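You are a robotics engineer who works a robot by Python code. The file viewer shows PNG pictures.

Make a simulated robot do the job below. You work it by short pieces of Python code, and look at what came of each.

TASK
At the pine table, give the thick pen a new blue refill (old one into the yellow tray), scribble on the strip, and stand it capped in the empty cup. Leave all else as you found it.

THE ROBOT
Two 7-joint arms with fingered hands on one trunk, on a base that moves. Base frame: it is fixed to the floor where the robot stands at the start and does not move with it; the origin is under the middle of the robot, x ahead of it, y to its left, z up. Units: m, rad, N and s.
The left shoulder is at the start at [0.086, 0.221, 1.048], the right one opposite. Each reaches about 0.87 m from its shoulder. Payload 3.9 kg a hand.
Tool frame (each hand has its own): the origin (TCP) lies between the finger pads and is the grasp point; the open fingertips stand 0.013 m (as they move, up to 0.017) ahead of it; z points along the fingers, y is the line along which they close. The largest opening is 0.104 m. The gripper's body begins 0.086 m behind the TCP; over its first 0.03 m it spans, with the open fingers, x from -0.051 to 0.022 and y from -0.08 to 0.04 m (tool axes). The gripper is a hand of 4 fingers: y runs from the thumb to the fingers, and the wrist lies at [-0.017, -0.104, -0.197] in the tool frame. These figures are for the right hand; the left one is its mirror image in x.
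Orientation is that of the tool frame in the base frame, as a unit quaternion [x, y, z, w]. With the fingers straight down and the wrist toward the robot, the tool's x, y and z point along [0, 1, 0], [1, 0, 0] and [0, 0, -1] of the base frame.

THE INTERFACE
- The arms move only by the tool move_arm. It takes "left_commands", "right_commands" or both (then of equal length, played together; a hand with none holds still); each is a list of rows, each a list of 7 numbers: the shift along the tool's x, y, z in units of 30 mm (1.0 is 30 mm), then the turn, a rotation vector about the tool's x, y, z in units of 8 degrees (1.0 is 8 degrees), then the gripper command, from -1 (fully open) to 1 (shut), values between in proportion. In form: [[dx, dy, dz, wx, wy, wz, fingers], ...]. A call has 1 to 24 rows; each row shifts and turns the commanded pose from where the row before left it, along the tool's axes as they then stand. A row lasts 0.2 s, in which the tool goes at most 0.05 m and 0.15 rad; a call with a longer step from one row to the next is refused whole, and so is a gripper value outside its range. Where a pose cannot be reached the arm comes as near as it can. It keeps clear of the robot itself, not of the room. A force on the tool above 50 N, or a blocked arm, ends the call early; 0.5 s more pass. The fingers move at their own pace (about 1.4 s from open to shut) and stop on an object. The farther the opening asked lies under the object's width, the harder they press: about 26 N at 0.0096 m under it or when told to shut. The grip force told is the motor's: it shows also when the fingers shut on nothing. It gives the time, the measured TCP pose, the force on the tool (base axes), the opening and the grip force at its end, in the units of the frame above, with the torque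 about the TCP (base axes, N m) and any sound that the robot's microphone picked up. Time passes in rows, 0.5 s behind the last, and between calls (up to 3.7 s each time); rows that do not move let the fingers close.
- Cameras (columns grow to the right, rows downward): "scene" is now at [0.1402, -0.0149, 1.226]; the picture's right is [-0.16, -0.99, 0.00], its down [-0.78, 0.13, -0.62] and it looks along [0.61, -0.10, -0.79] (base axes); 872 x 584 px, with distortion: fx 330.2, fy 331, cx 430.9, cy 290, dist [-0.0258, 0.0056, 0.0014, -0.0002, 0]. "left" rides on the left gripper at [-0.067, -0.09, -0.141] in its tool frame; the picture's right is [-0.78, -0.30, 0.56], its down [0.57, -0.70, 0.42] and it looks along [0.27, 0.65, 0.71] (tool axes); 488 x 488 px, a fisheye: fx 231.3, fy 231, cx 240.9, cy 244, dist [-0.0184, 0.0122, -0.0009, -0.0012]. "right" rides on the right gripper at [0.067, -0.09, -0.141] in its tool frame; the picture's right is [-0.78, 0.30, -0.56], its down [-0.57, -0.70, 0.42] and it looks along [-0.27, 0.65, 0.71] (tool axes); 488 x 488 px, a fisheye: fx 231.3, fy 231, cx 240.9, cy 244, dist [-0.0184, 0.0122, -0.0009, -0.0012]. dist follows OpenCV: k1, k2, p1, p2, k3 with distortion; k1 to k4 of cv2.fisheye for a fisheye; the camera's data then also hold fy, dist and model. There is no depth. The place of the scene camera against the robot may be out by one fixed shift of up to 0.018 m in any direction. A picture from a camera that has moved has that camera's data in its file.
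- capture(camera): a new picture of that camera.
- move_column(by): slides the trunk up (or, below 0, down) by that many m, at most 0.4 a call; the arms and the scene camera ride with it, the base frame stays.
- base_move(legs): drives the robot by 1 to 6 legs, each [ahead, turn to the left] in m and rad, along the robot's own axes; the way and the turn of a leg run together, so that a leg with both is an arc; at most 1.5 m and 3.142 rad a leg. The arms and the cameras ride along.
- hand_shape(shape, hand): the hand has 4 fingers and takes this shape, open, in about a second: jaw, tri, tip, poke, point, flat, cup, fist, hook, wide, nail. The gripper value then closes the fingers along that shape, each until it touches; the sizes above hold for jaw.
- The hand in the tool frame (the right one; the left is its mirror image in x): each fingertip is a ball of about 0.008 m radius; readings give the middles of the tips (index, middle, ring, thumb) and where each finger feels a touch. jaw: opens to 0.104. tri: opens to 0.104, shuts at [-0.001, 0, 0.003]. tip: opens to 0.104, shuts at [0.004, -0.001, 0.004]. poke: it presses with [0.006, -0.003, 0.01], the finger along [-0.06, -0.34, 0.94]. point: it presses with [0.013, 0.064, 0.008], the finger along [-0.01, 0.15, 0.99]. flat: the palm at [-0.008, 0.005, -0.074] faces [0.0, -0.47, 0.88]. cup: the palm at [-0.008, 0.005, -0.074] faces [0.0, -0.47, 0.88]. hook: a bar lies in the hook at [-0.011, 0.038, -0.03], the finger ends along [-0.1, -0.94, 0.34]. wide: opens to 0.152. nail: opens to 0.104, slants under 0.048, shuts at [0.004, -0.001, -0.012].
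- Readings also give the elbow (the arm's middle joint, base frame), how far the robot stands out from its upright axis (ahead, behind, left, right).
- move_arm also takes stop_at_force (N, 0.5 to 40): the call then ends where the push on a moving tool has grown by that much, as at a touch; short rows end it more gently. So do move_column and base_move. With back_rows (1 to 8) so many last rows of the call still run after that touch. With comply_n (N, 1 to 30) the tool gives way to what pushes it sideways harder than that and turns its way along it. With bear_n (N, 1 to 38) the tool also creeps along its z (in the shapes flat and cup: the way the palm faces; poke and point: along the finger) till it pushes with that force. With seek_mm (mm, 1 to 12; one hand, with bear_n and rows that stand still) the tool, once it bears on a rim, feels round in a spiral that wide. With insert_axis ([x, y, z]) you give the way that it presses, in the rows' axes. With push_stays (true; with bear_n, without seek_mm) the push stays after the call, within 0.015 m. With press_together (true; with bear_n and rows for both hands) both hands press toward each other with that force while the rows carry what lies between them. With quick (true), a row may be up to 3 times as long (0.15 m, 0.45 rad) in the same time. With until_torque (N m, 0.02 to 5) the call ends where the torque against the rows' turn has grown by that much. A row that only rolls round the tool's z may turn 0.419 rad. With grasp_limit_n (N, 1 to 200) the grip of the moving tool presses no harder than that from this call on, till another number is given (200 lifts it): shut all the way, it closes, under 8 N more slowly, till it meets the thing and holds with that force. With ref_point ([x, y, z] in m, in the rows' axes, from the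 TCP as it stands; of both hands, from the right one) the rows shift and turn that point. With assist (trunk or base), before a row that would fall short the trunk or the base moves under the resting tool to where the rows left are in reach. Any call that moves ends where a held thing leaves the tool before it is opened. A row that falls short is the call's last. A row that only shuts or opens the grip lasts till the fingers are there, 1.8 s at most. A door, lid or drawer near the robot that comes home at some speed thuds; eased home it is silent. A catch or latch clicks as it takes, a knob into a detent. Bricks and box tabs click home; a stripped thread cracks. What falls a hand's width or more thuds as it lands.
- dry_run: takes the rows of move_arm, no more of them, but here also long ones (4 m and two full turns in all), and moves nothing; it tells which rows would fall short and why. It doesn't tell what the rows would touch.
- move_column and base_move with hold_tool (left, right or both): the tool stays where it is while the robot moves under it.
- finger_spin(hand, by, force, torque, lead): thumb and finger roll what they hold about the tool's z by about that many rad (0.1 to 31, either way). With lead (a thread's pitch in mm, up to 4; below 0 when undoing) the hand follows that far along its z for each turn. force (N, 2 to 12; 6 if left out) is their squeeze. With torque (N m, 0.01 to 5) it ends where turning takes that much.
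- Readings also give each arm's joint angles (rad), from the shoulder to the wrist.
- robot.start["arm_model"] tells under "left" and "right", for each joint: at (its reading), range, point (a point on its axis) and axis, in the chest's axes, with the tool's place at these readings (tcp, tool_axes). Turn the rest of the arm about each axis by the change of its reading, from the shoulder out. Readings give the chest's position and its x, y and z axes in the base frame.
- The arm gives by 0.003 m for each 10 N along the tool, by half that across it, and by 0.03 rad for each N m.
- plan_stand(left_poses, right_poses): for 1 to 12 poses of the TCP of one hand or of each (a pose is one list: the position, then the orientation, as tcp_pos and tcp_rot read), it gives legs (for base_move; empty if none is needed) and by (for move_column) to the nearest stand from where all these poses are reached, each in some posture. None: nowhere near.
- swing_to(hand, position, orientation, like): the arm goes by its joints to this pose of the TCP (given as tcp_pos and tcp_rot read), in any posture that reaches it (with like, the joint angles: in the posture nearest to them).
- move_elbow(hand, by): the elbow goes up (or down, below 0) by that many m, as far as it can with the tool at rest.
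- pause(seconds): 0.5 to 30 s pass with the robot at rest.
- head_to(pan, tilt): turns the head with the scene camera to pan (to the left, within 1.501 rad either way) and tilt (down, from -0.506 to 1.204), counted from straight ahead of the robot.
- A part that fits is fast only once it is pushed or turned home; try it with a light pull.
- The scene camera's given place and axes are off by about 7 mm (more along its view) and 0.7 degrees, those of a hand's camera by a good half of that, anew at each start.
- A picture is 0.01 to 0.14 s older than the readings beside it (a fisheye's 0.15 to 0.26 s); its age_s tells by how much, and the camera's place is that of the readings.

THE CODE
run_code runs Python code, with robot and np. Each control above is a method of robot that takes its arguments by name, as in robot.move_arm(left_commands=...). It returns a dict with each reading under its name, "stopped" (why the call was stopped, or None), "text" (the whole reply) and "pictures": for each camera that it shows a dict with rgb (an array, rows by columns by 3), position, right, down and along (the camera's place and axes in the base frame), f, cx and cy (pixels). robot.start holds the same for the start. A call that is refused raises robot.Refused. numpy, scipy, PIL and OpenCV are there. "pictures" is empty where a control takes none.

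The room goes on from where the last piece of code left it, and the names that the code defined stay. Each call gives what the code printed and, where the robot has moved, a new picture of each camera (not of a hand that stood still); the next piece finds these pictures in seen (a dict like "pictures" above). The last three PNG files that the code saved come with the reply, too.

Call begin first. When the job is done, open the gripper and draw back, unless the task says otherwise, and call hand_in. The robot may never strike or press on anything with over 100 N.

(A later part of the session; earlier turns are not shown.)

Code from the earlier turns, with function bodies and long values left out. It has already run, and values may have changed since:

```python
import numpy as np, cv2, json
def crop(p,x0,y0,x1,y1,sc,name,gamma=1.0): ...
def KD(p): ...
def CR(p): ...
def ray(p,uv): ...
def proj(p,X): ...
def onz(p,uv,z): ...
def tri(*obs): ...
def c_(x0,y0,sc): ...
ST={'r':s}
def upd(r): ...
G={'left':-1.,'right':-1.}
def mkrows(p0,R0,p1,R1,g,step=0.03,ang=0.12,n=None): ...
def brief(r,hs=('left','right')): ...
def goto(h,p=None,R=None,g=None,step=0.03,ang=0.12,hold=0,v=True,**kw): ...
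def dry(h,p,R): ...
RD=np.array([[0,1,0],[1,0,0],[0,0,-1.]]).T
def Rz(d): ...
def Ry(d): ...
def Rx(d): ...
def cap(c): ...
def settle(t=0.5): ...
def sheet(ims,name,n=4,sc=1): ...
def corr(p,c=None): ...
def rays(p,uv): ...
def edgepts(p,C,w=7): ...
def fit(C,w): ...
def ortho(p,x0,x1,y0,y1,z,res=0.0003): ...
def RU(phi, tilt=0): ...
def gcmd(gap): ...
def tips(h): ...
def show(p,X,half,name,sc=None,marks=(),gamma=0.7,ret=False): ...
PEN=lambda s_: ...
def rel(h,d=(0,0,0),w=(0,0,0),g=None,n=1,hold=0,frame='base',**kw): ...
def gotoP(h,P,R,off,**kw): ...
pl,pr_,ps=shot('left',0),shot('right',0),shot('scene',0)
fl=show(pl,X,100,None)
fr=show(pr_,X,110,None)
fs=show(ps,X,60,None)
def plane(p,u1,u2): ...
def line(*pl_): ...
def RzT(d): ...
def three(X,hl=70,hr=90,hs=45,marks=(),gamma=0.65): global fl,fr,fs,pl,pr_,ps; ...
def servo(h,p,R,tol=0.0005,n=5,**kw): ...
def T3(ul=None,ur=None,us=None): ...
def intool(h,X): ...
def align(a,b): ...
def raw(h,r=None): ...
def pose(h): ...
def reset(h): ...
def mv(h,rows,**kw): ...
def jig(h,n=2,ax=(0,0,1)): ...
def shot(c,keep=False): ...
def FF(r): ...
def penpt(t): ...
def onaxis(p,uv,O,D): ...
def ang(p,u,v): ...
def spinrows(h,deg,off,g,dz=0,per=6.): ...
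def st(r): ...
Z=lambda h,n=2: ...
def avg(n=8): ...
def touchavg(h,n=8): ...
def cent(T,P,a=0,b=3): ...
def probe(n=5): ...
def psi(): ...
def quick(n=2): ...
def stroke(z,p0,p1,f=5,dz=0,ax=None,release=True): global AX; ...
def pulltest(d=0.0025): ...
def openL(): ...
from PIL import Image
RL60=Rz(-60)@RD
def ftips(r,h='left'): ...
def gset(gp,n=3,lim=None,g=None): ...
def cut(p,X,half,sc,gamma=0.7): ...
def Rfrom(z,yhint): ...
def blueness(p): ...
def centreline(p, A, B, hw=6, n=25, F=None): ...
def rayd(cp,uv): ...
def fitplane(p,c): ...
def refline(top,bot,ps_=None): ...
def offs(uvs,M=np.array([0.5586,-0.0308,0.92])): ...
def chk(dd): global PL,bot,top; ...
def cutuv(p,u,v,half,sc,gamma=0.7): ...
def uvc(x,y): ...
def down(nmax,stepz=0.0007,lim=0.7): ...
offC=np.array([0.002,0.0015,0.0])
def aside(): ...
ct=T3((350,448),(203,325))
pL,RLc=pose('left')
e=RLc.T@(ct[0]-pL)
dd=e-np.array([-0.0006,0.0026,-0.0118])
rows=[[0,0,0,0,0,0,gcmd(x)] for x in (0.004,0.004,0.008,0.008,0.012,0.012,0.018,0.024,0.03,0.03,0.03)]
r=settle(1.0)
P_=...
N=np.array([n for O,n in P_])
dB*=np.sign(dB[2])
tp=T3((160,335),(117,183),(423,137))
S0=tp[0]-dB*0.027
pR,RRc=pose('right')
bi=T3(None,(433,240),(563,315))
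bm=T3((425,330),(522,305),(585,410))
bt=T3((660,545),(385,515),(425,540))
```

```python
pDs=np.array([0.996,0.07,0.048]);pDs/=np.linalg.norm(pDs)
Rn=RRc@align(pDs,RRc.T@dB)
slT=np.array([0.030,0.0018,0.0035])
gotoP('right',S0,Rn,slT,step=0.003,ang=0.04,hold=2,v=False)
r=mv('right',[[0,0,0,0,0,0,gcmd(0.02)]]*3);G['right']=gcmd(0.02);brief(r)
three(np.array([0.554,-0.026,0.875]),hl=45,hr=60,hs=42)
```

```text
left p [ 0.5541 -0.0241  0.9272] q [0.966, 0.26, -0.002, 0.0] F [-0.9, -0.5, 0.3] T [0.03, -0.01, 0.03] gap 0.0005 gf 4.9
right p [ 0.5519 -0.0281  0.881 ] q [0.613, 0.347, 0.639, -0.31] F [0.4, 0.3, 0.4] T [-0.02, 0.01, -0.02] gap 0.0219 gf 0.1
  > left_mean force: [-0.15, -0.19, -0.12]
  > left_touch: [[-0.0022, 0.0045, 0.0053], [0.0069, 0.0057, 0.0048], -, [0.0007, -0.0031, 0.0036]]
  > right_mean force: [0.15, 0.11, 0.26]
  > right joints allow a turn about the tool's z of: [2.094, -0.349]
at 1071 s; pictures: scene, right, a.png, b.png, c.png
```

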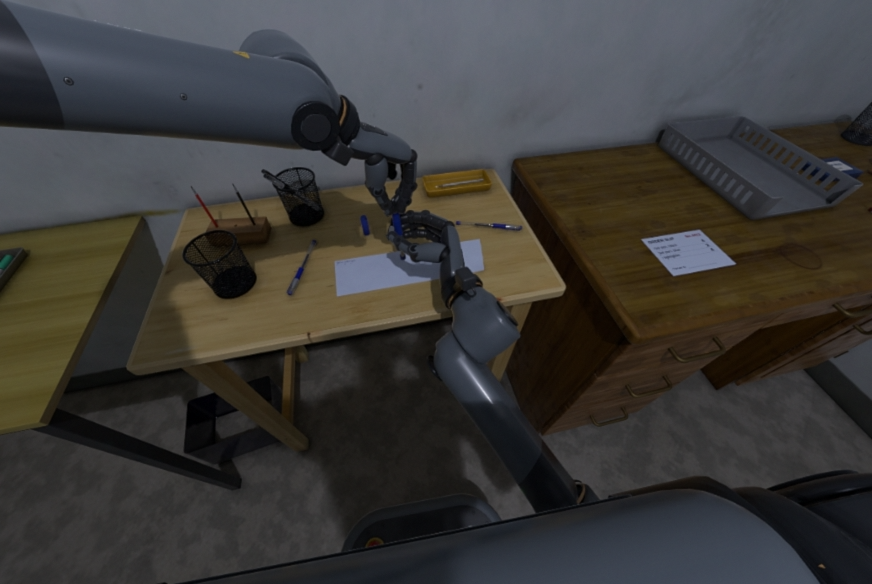

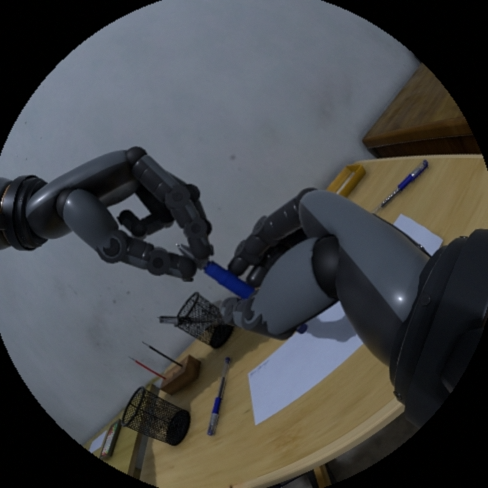

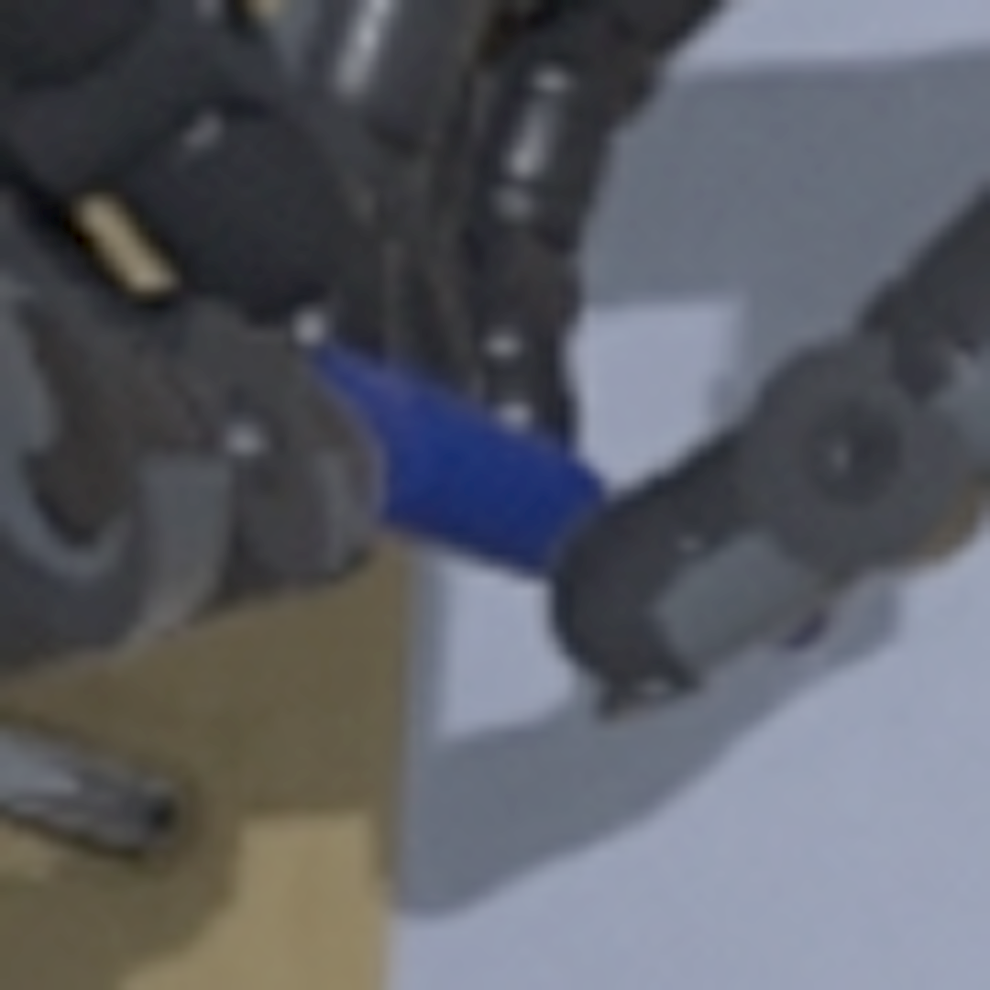

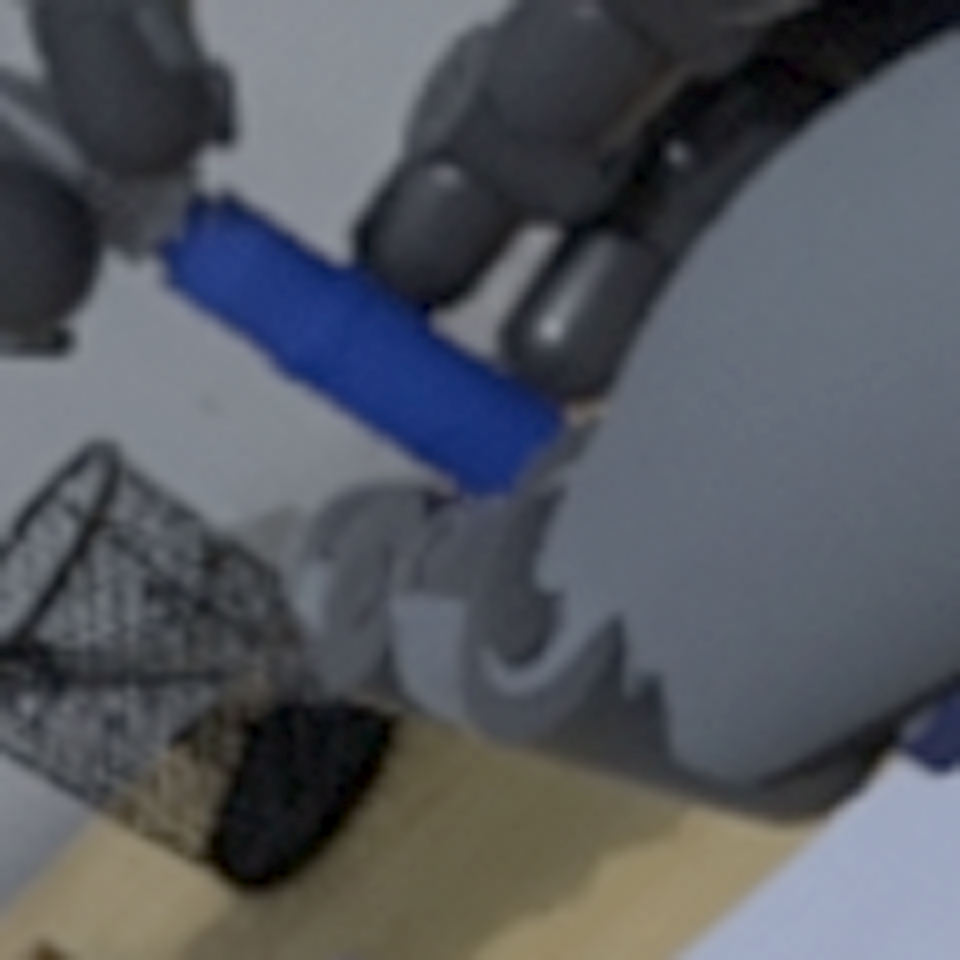

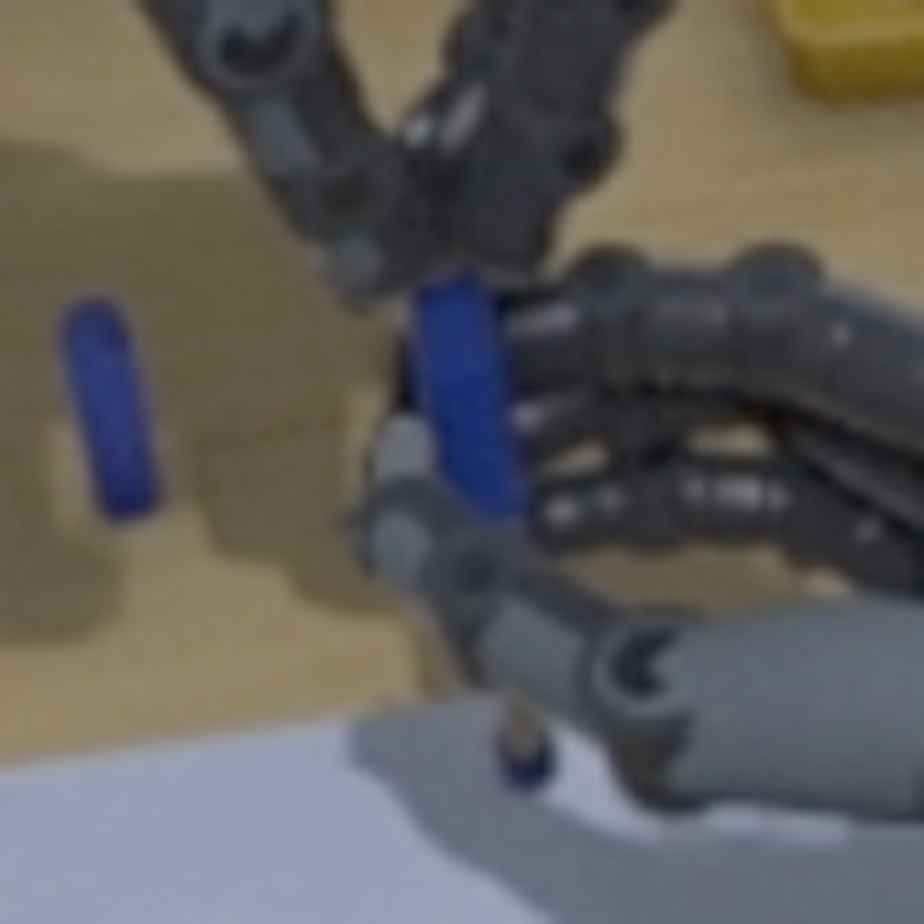

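```python
P_=[fitplane(pl,[fl(400,440),fl(570,525)]*2),fitplane(ps,[fs(420,130),fs(527,762)]*2),fitplane(pr_,[fr(195,237),fr(515,450),fr(945,715)]*2)]
N=np.array([n for O,n in P_]);dB=np.linalg.svd(N*np.array([[0.5],[1],[1]]))[2][-1];dB*=np.sign(dB[2]);print(N.round(3),dB,N@dB)
pg=T3(None,(950,715),(527,762));print(pg)
dB2=(tp[0]-pg[0]);dB2/=np.linalg.norm(dB2);print(dB2)
dB=(dB+dB2)/np.linalg.norm(dB+dB2)
S0=tp[0]+dB*0-dB*0.027+np.array([0,0,0])
Pin=np.array([0.5541,-0.0249,0.9235]);S0=Pin-dB*0.0125
pR,RRc=pose('right');print('now penD',RRc.T@dB,'sleeve',RRc.T@(S0-pR))
Rn=RRc@align(pDs,RRc.T@dB)
gotoP('right',S0,Rn,slT,step=0.003,ang=0.04,hold=1,v=False)
r=mv('right',[[0,0,0,0,0,0,gcmd(0.014)]]*2,grasp_limit_n=4)
r=mv('right',[[0,0,0,0,0,0,1]]*5,grasp_limit_n=4);G['right']=1;brief(r);print(ftips(r,'right'))
three(np.array([0.554,-0.026,0.875]),hl=45,hr=60,hs=42)
```

```text
[[ 0.428  0.904 -0.012]
 [ 0.011 -0.999  0.053]
 [-0.388  0.92  -0.056]] [-0.0431  0.0468  0.998 ] [0.0122 0.006  0.0035]
(array([ 0.5591, -0.0317,  0.808 ]), array([2.7, 2.7]))
[-0.0375  0.0543  0.9978]
now penD [0.9995 0.0049 0.0303] sleeve [0.0299 0.0027 0.0039]
left p [ 0.5541 -0.0241  0.9272] q [0.966, 0.26, -0.001, 0.0] F [0.6, -0.2, -1.1] T [0.0, 0.0, 0.01] gap 0.0003 gf 5.3
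right p [ 0.5549 -0.0294  0.8809] q [0.592, 0.366, 0.655, -0.294] F [-1.4, 1.4, -0.9] T [0.01, -0.01, 0.0] gap 0.0072 gf 4.0
  > left_mean force: [0.25, 0.01, -0.12]
  > left_touch: [[-0.0023, 0.0055, 0.0054], [0.0072, 0.0068, 0.0044], -, [0.0004, -0.0033, 0.0041]]
  > right_mean force: [-0.04, -0.17, -0.06]
  > right_touch: [[0.0089, 0.0079, 0.0049], [-0.01, 0.0061, 0.0057], [-0.0294, 0.0022, 0.0011], [-0.0012, -0.0072, 0.0023]]
  > right joints allow a turn about the tool's z of: [2.094, -0.349]
[[ 0.0082  0.0144  0.0051]
 [-0.0105  0.0118  0.0038]
 [-0.0299  0.0091  0.0008]
 [ 0.0005 -0.0135  0.003 ]]
at 1075 s; pictures: scene, right, a.png, b.png, c.png
```

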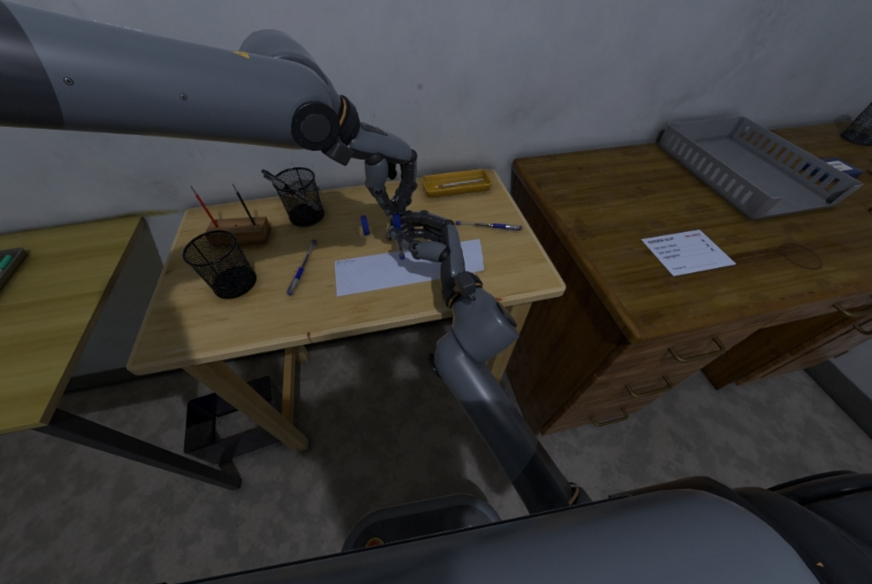

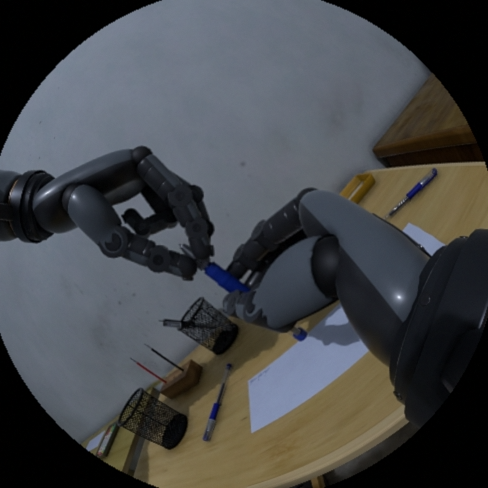

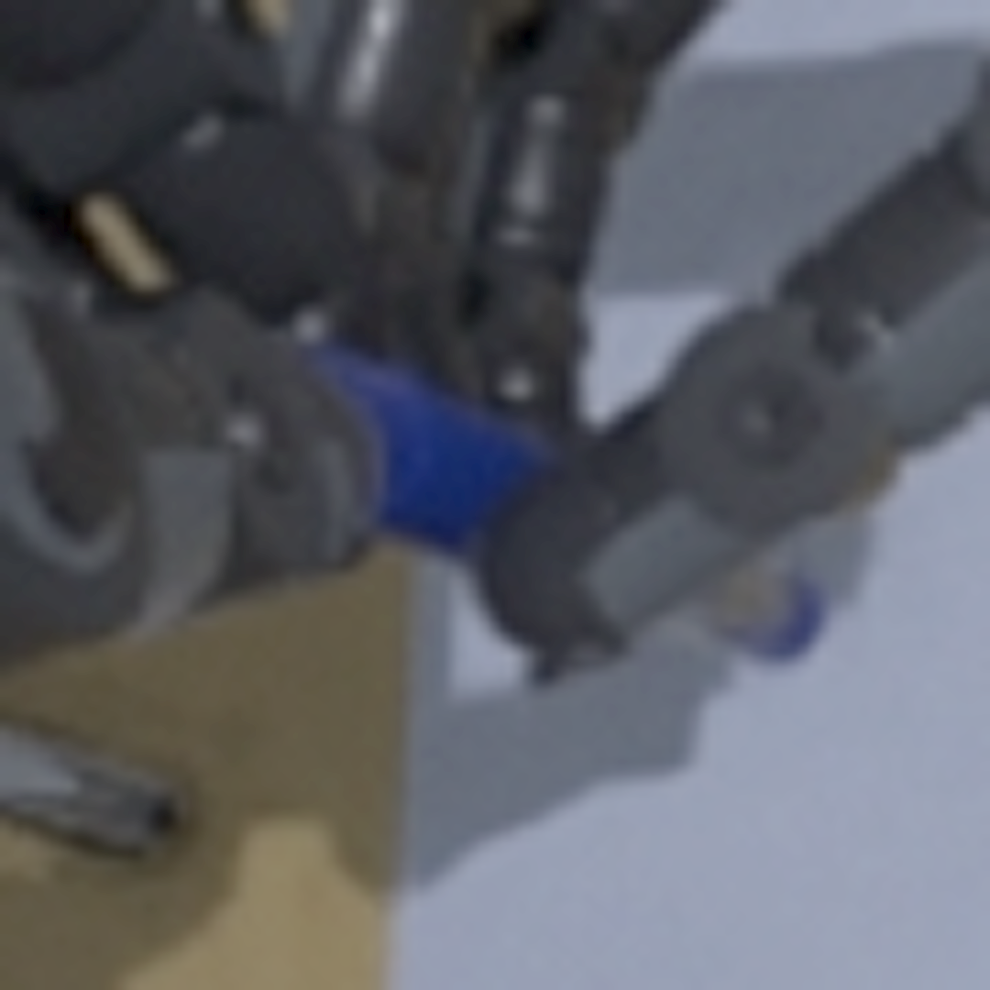

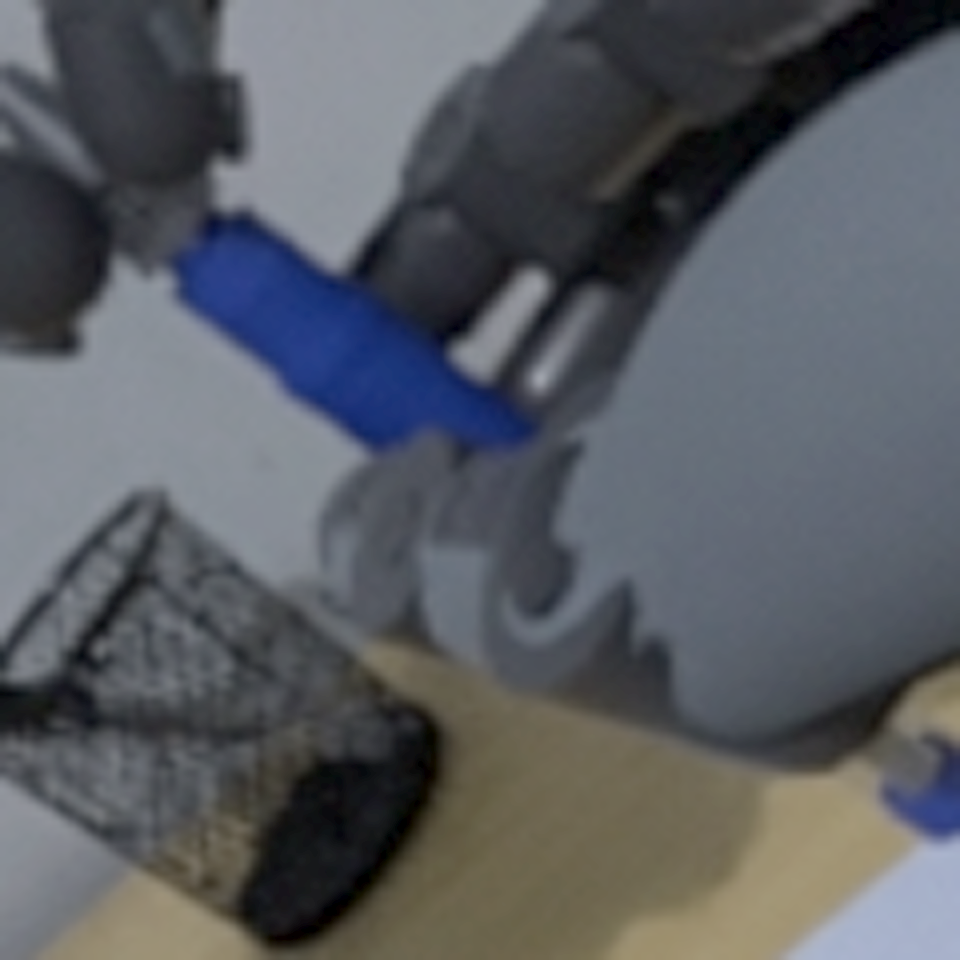

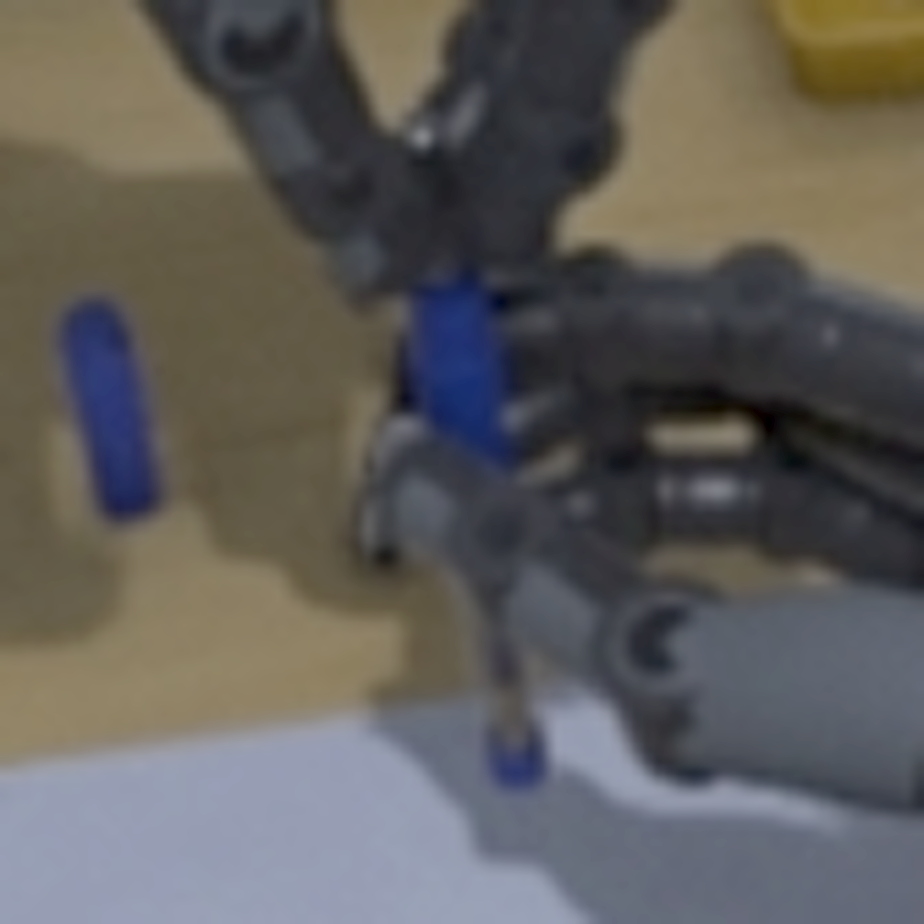

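```python
T_,P_=touchavg('right',6);print('dz',((T_-P_)[:,2]*1000).round(2))
r=mv('right',[[0,0,0,0,0,0,1]]*4,grasp_limit_n=15);brief(r)
T_,P_=touchavg('right',6);print('dz',((T_-P_)[:,2]*1000).round(2))
```

```text
touch [6 6 6 6] [[9.1, 7.8, 4.9], [-10.0, 5.1, 5.0], [-29.1, 2.0, 1.2], [-1.3, -5.8, 2.3]] 
tips [[8.0, 13.7, 5.1], [-10.5, 11.8, 3.8], [-29.8, 8.2, 0.4], [0.1, -13.2, 3.4]] F [-0.43  0.01  0.28] gap 0.0057 3.9
dz [-0.17  1.17  0.78 -1.2 ]
left p [ 0.5542 -0.0242  0.9272] q [0.966, 0.26, -0.001, 0.0] F [0.4, -0.1, -0.3] T [-0.01, 0.0, -0.02] gap 0.0012 gf 4.8
right p [ 0.5549 -0.0293  0.881 ] q [0.592, 0.366, 0.655, -0.294] F [-0.5, -0.1, 0.6] T [0.0, -0.02, 0.02] gap 0.0062 gf 14.7
  > left_mean force: [0.34, -0.42, 0.11]
  > left_touch: [[-0.0018, 0.0051, 0.005], [0.0066, 0.0071, 0.0056], -, [0.0015, -0.0023, 0.0041]]
  > right_mean force: [-0.57, 0.19, -0.36]
  > right_touch: [[0.0081, 0.0078, 0.0056], [-0.0105, 0.0044, 0.0043], [-0.0294, 0.0021, 0.0001], [0.0, -0.0065, 0.0027]]
  > right joints allow a turn about the tool's z of: [2.094, -0.349]
touch [6 6 6 6] [[7.8, 7.9, 5.0], [-10.5, 4.6, 3.9], [-29.3, 2.0, -0.0], [-0.0, -6.1, 3.1]] 
tips [[8.1, 12.9, 4.2], [-11.3, 10.8, 3.4], [-29.6, 7.4, 0.0], [0.8, -11.7, 2.9]] F [-0.25  0.06 -0.08] gap 0.0062 15.0
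dz [ 0.78  0.5  -0.03  0.18]
at 1082 s; pictures: scene
```

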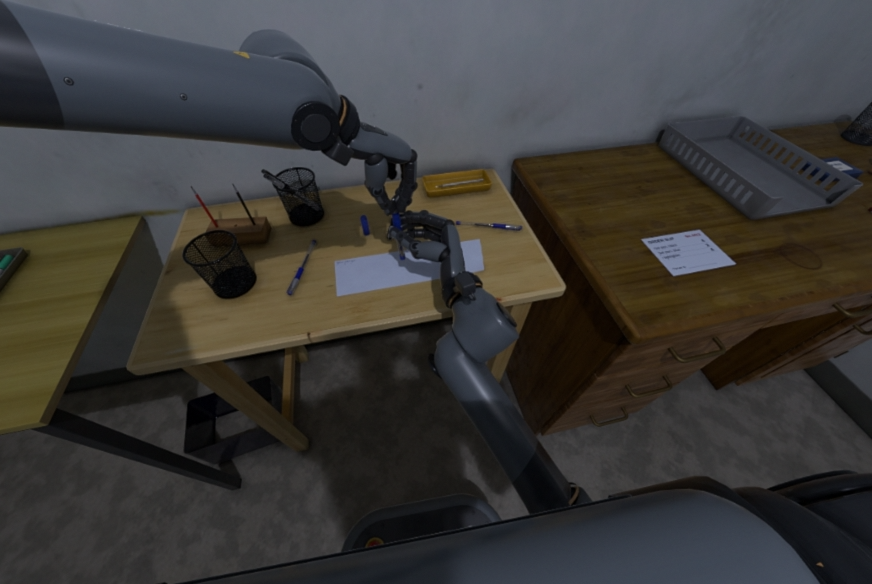

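```python
openL();aside();jig('left',1)
three(np.array([0.555,-0.027,0.875]),hl=80,hr=85,hs=42)
MON=[pr_]
```

```text
at 1089 s; pictures: scene, left, a.png, b.png, c.png
```

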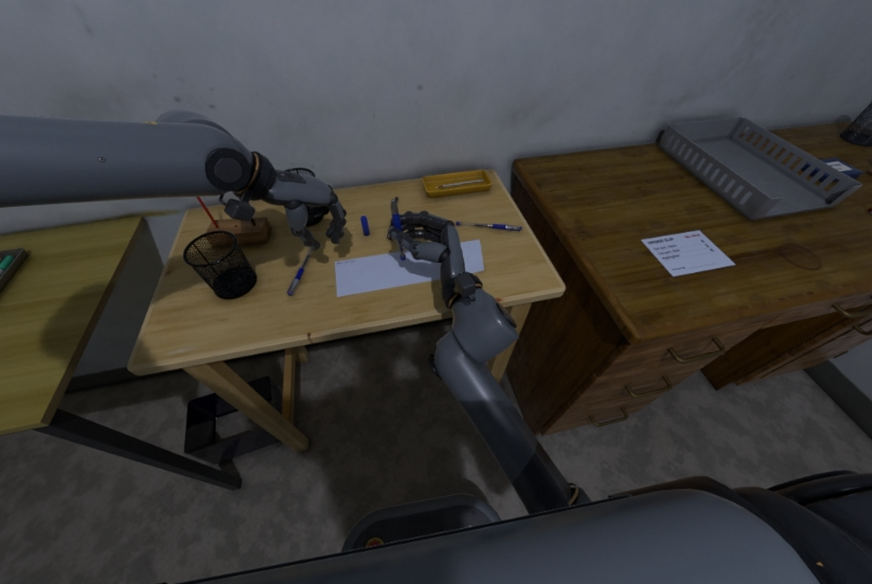

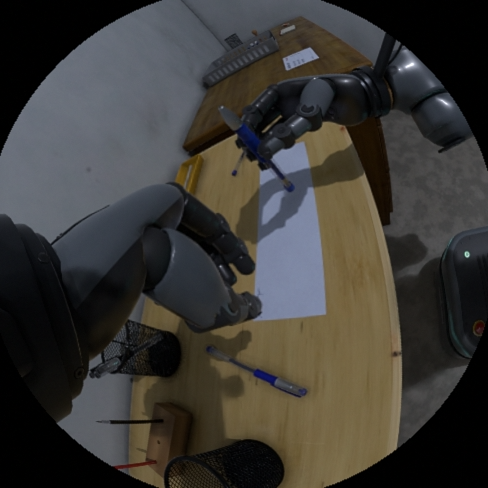

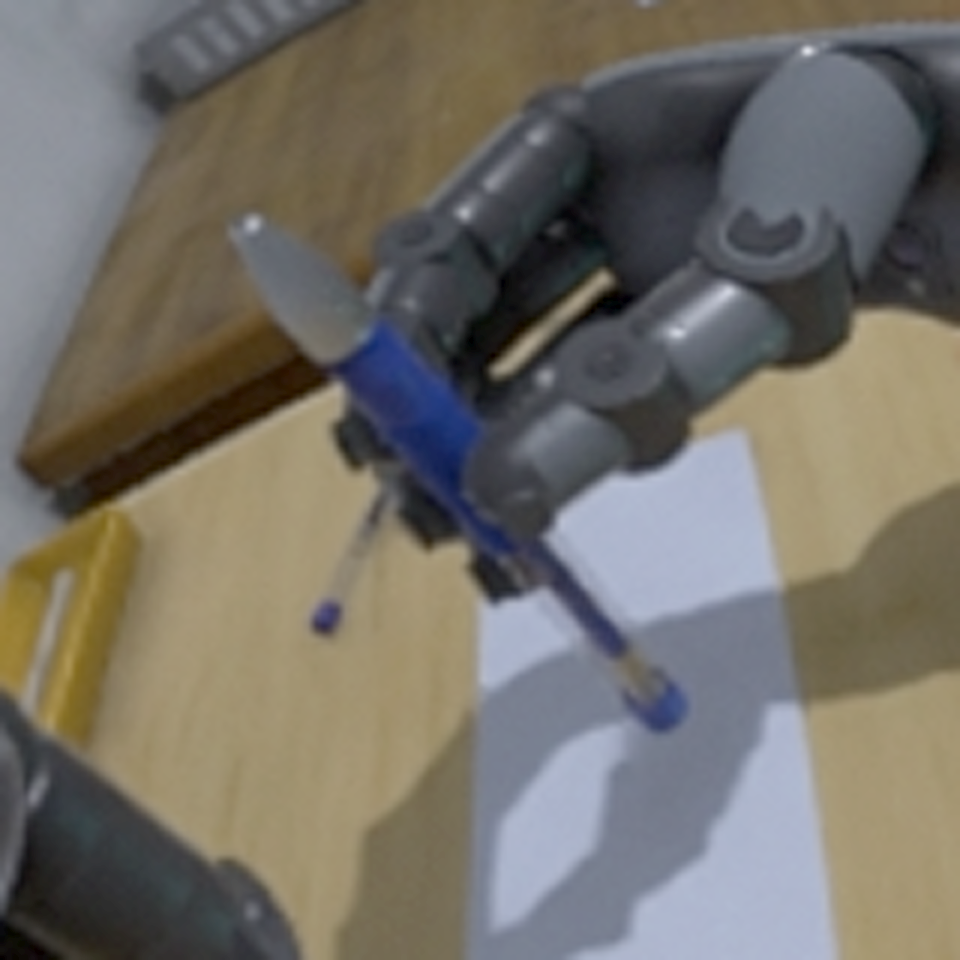

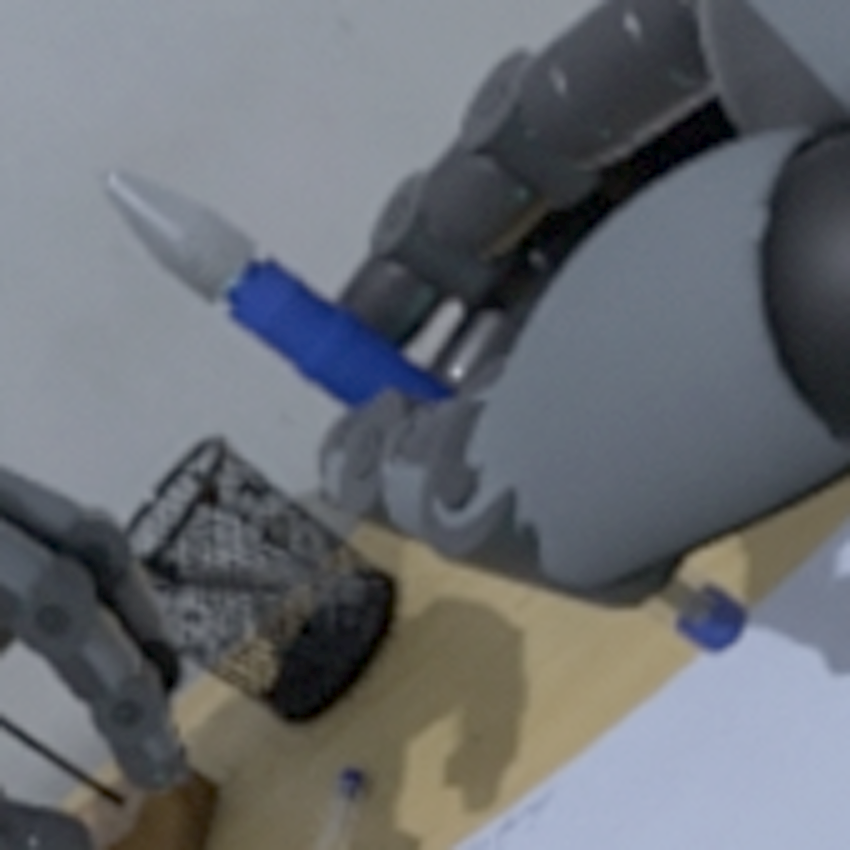

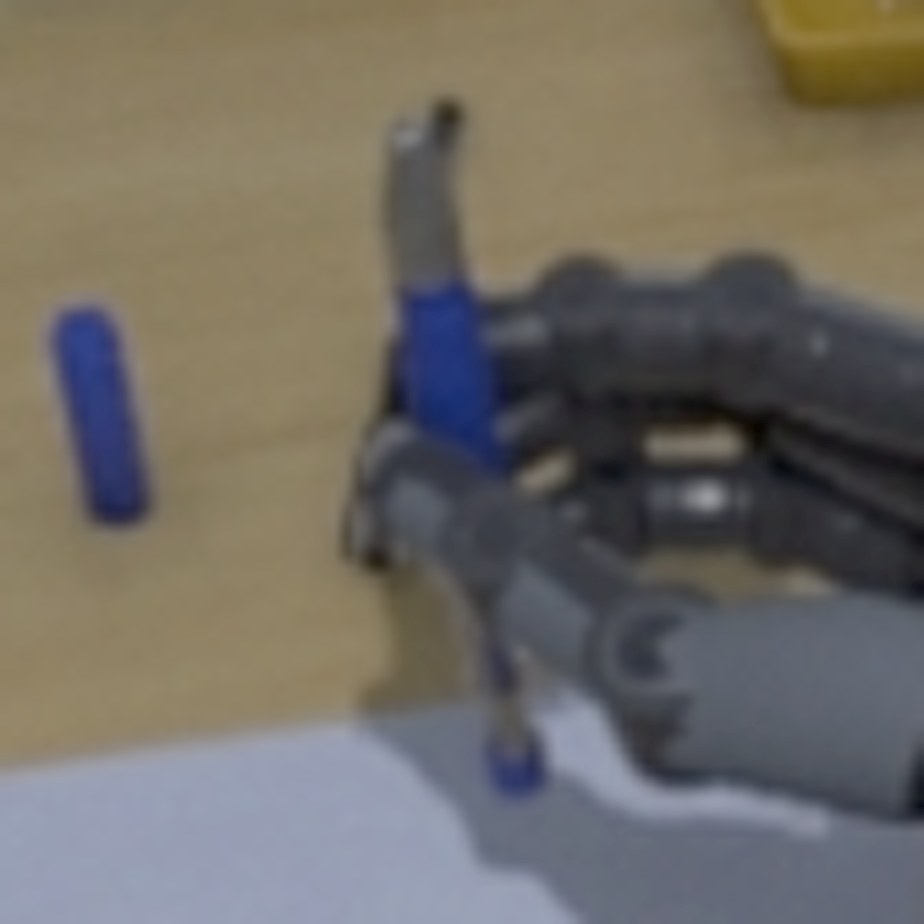

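```python
tp=T3((248,228),(113,182),(405,135));sl=T3((365,350),(247,287),(436,285));pg=T3((656,702),(712,617),(515,765))
print(tp,sl,pg)
P_=[fitplane(pl,[fl(248,228),fl(656,702)]*2),fitplane(ps,[fs(405,135),fs(515,765)]*2),fitplane(pr_,[fr(113,182),fr(712,617)]*2)]
N=np.array([n for O,n in P_]);dB=np.linalg.svd(N)[2][-1];dB*=np.sign(dB[2]);print(dB,N@dB)
pR,RRc=pose('right');penD=RRc.T@dB;slT=RRc.T@(sl[0]-pR);print('penD',penD,'sleeve',slT)
Rn=align(dB,np.array([0,0,1.]))@RRc
S0=np.array([0.5580,-0.0300,0.9110])
gotoP('right',S0,Rn,slT,step=0.003,ang=0.03,hold=1,v=False)
goto('left',np.array([0.56,0.10,0.975]),RL60,step=0.03,v=False)
gotoP('left',np.array([0.5595,-0.0295,0.975]),RL60,offC,step=0.03,hold=1,g=gcmd(0.02),v=False)
r=gotoP('left',np.array([0.5595,-0.0295,0.925]),RL60,offC,step=0.008,hold=2,stop_at_force=1.5,v=False);print(r['stopped'])
jig('left',1)
three(np.array([0.558,-0.030,0.922]),hl=30,hr=34,hs=20)
```

```text
(array([ 0.5575, -0.0235,  0.9351]), array([0.6, 0.9, 0.4])) (array([ 0.5565, -0.0251,  0.9089]), array([1.4, 1.3, 0.2])) (array([ 0.5548, -0.0307,  0.8107]), array([0.5, 1.3, 0.8]))
[0.0223 0.0591 0.998 ] [0.0008 0.002  0.0018]
penD [0.989  0.1164 0.0908] sleeve [0.0276 0.003  0.0047]
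None
at 1097 s; pictures: scene, right, left, a.png, b.png, c.png
```

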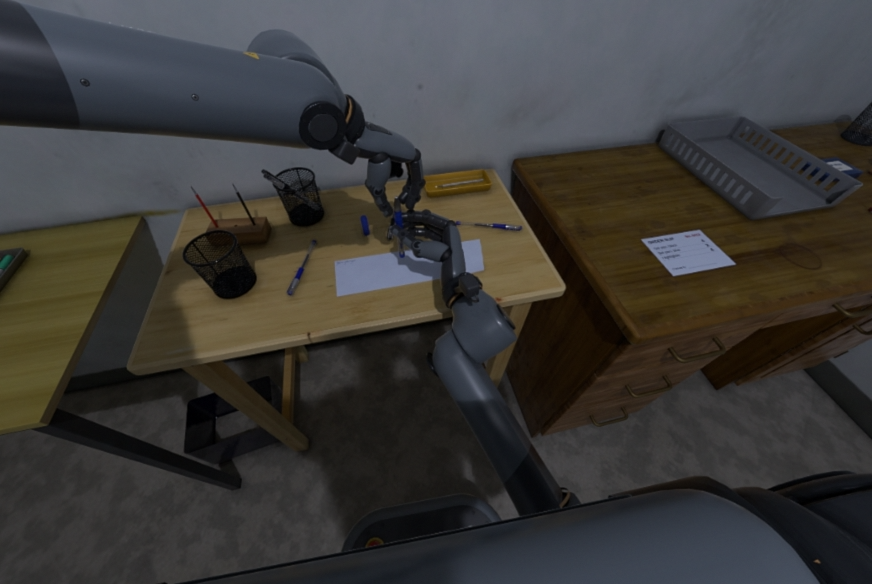

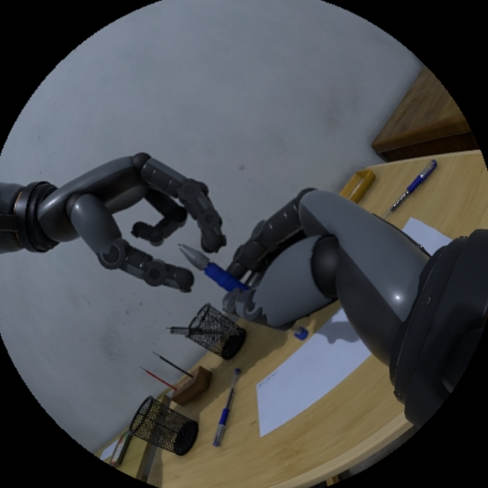

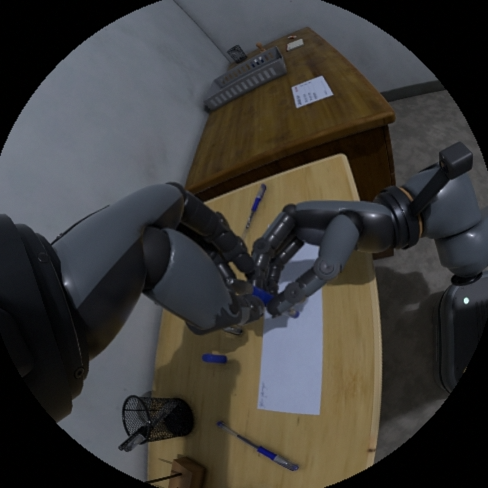

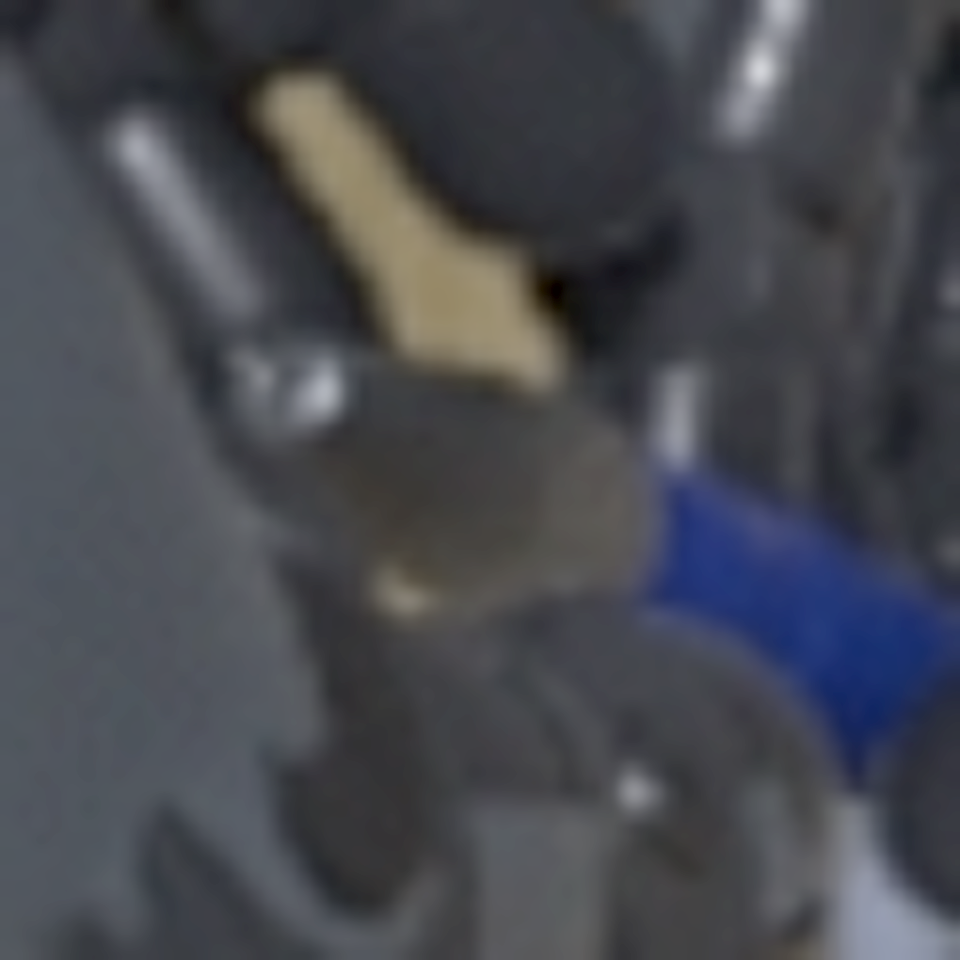

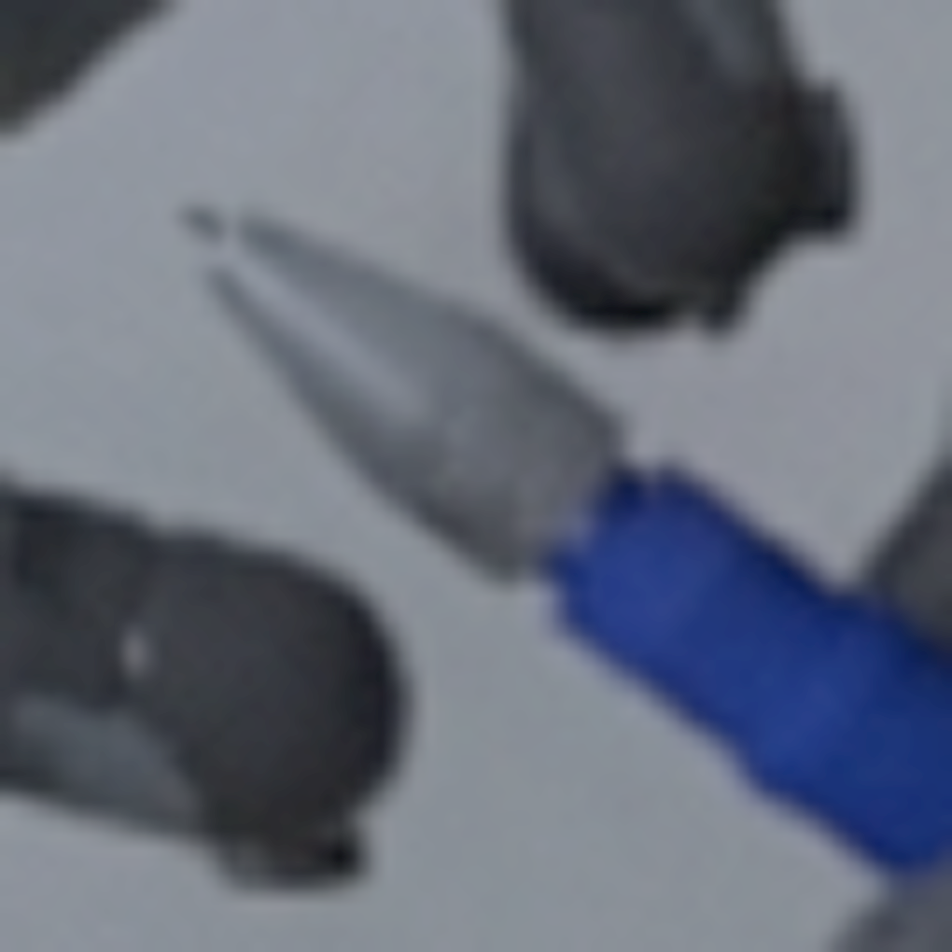

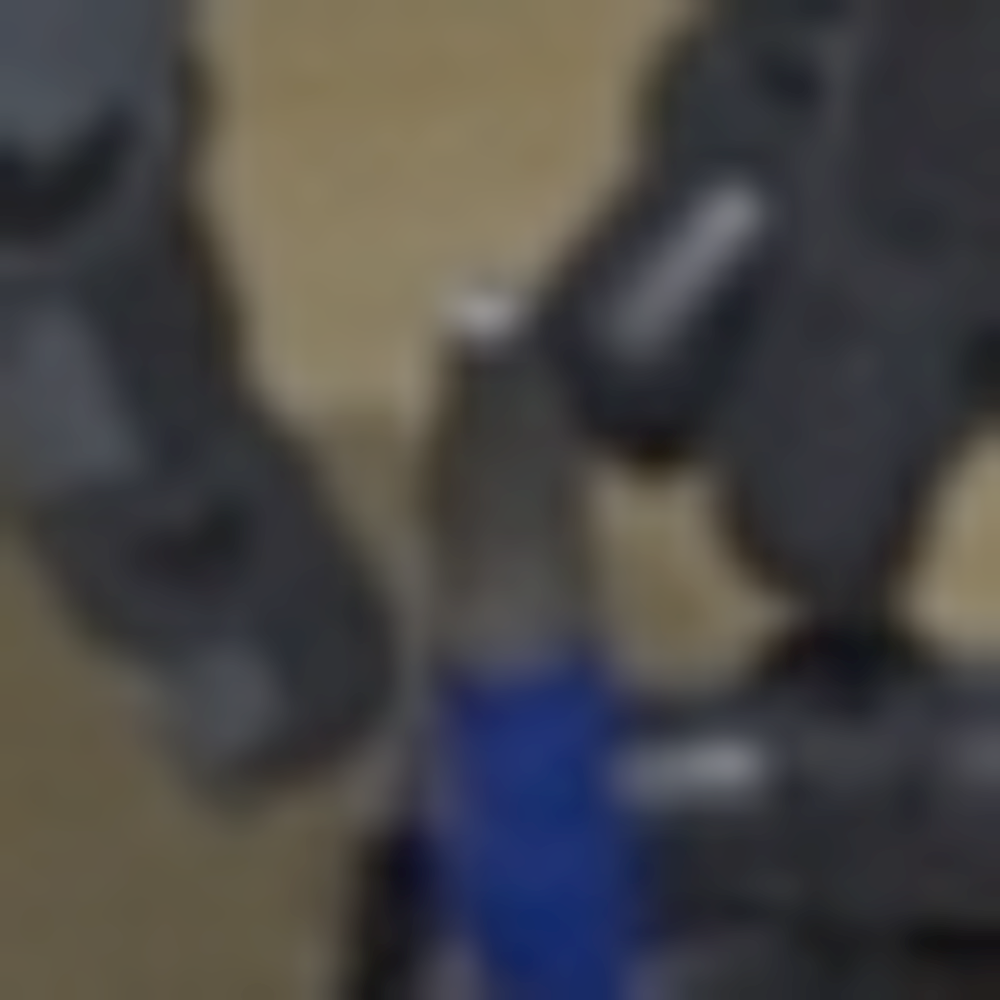

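```python
ct=T3((288,388),(228,245));pL,RLc=pose('left');e=RLc.T@(ct[0]-pL);print(ct,e)
dd=e-np.array([-0.0008,0.0022,-0.0120]);print(dd)
Pn=pL+RLc@(offC+dd);AX=Pn[:2].copy();zS=Pn[2];print(AX,zS)
REC=[]
def null(n=2,gain=0.0009,zg=0.0006):
    F,t,nt=quick(n);p,Rr=pose('left')
    REC.append((p.copy(),Rr.copy(),F.copy()))
    d=np.clip(F*np.array([gain,gain,zg]),-0.001,0.001)
    print('   psi',round(psi()),F.round(2),round(t,3),nt,ST['r']['left_finger_gap'],ST['r']['left_grip_force'])
    if np.abs(F).max()>0.2: rel('left',d=d,n=1,hold=0)
    return F,t,nt
def stroke2(z,p0=10,p1=-110,f=5,seg=40,tmax=0.035,release=True):
    gotoP('left',np.array([AX[0],AX[1],z]),Rz(p0)@RD,offC,step=0.003,ang=0.14,hold=1,g=gcmd(0.017),v=False)
    mv('left',[[0,0,0,0,0,0,1]]*5,grasp_limit_n=f);G['left']=1
    F,t,nt=null()
    ok=nt==3 and np.abs(F).max()<2.5
    n=int(round((p0-p1)/seg));tight=False
    for k in range(n if ok else 0):
        r=mv('left',spinrows('left',seg,offC,1,dz=0.00125*seg/360))
        if 'heard' in r['text']: print([l for l in r['text'].split('\n') if 'heard' in l])
        F,t,nt=null()
        if nt<3 or np.abs(F).max()>2.5: ok=False;break
        if abs(t)>tmax: tight=True;break
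    if release: openL()
    return ok,tight
def fitax(recs,k=0.9):
    A=[];b=[]
    for p,Rr,F in recs:
        A.append(np.hstack([np.eye(2),-Rr[:2,:2]]));b.append(p[:2]+F[:2]/k*0.001)
    A=np.vstack(A+[np.hstack([np.zeros((2,2)),0.5*np.eye(2)])]);b=np.hstack(b+[0.5*offC[:2]])
    x=np.linalg.lstsq(A,b,rcond=None)[0];return x,np.abs(A@x-b).max()
def mon():
    p_=shot('right');MON.append(p_)
    Image.fromarray(np.vstack([np.hstack([cutuv(q,200,260,27,9) for q in (MON[0],MON[-2],MON[-1])]),np.hstack([cutuv(q,296,330,27,9) for q in (MON[0],MON[-2],MON[-1])])])).save('a.png')
    print('right touch',ST['r']['right_touch'])
print(stroke2(zS));print(fitax(REC))
gotoP('left',np.array([AX[0],AX[1],zS]),RL60,offC,step=0.003,ang=0.14,hold=1,g=gcmd(0.017),v=False)
MON=[pr_];mon()
```

```text
(array([ 0.5575, -0.0305,  0.9397]), array([1.4, 1.4])) [-0.0003  0.0008 -0.0144]
[ 0.0005 -0.0014 -0.0024]
[ 0.5596 -0.0285] 0.9277013612701042
   psi 10 [-0.36 -0.35 -0.01] 0.005 3 0.0033 3.4
   psi -30 [-0.94 -0.36  0.59] -0.028 3 0.0033 3.4
   psi -70 [-0.72  0.02  0.38] -0.012 3 0.0032 3.7
   psi -110 [-0.37  0.49  0.44] -0.005 3 0.0032 3.7
(np.True_, False)
(array([ 0.5593, -0.0283,  0.0029,  0.0012]), np.float64(0.000673931460626491))
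right touch [[0.0079, 0.0062, 0.0044], [-0.012, 0.0046, 0.0033], [-0.0302, 0.0017, 0.0002], [-0.0014, -0.0063, 0.0031]]
at 1115 s; pictures: scene, left, a.png
```

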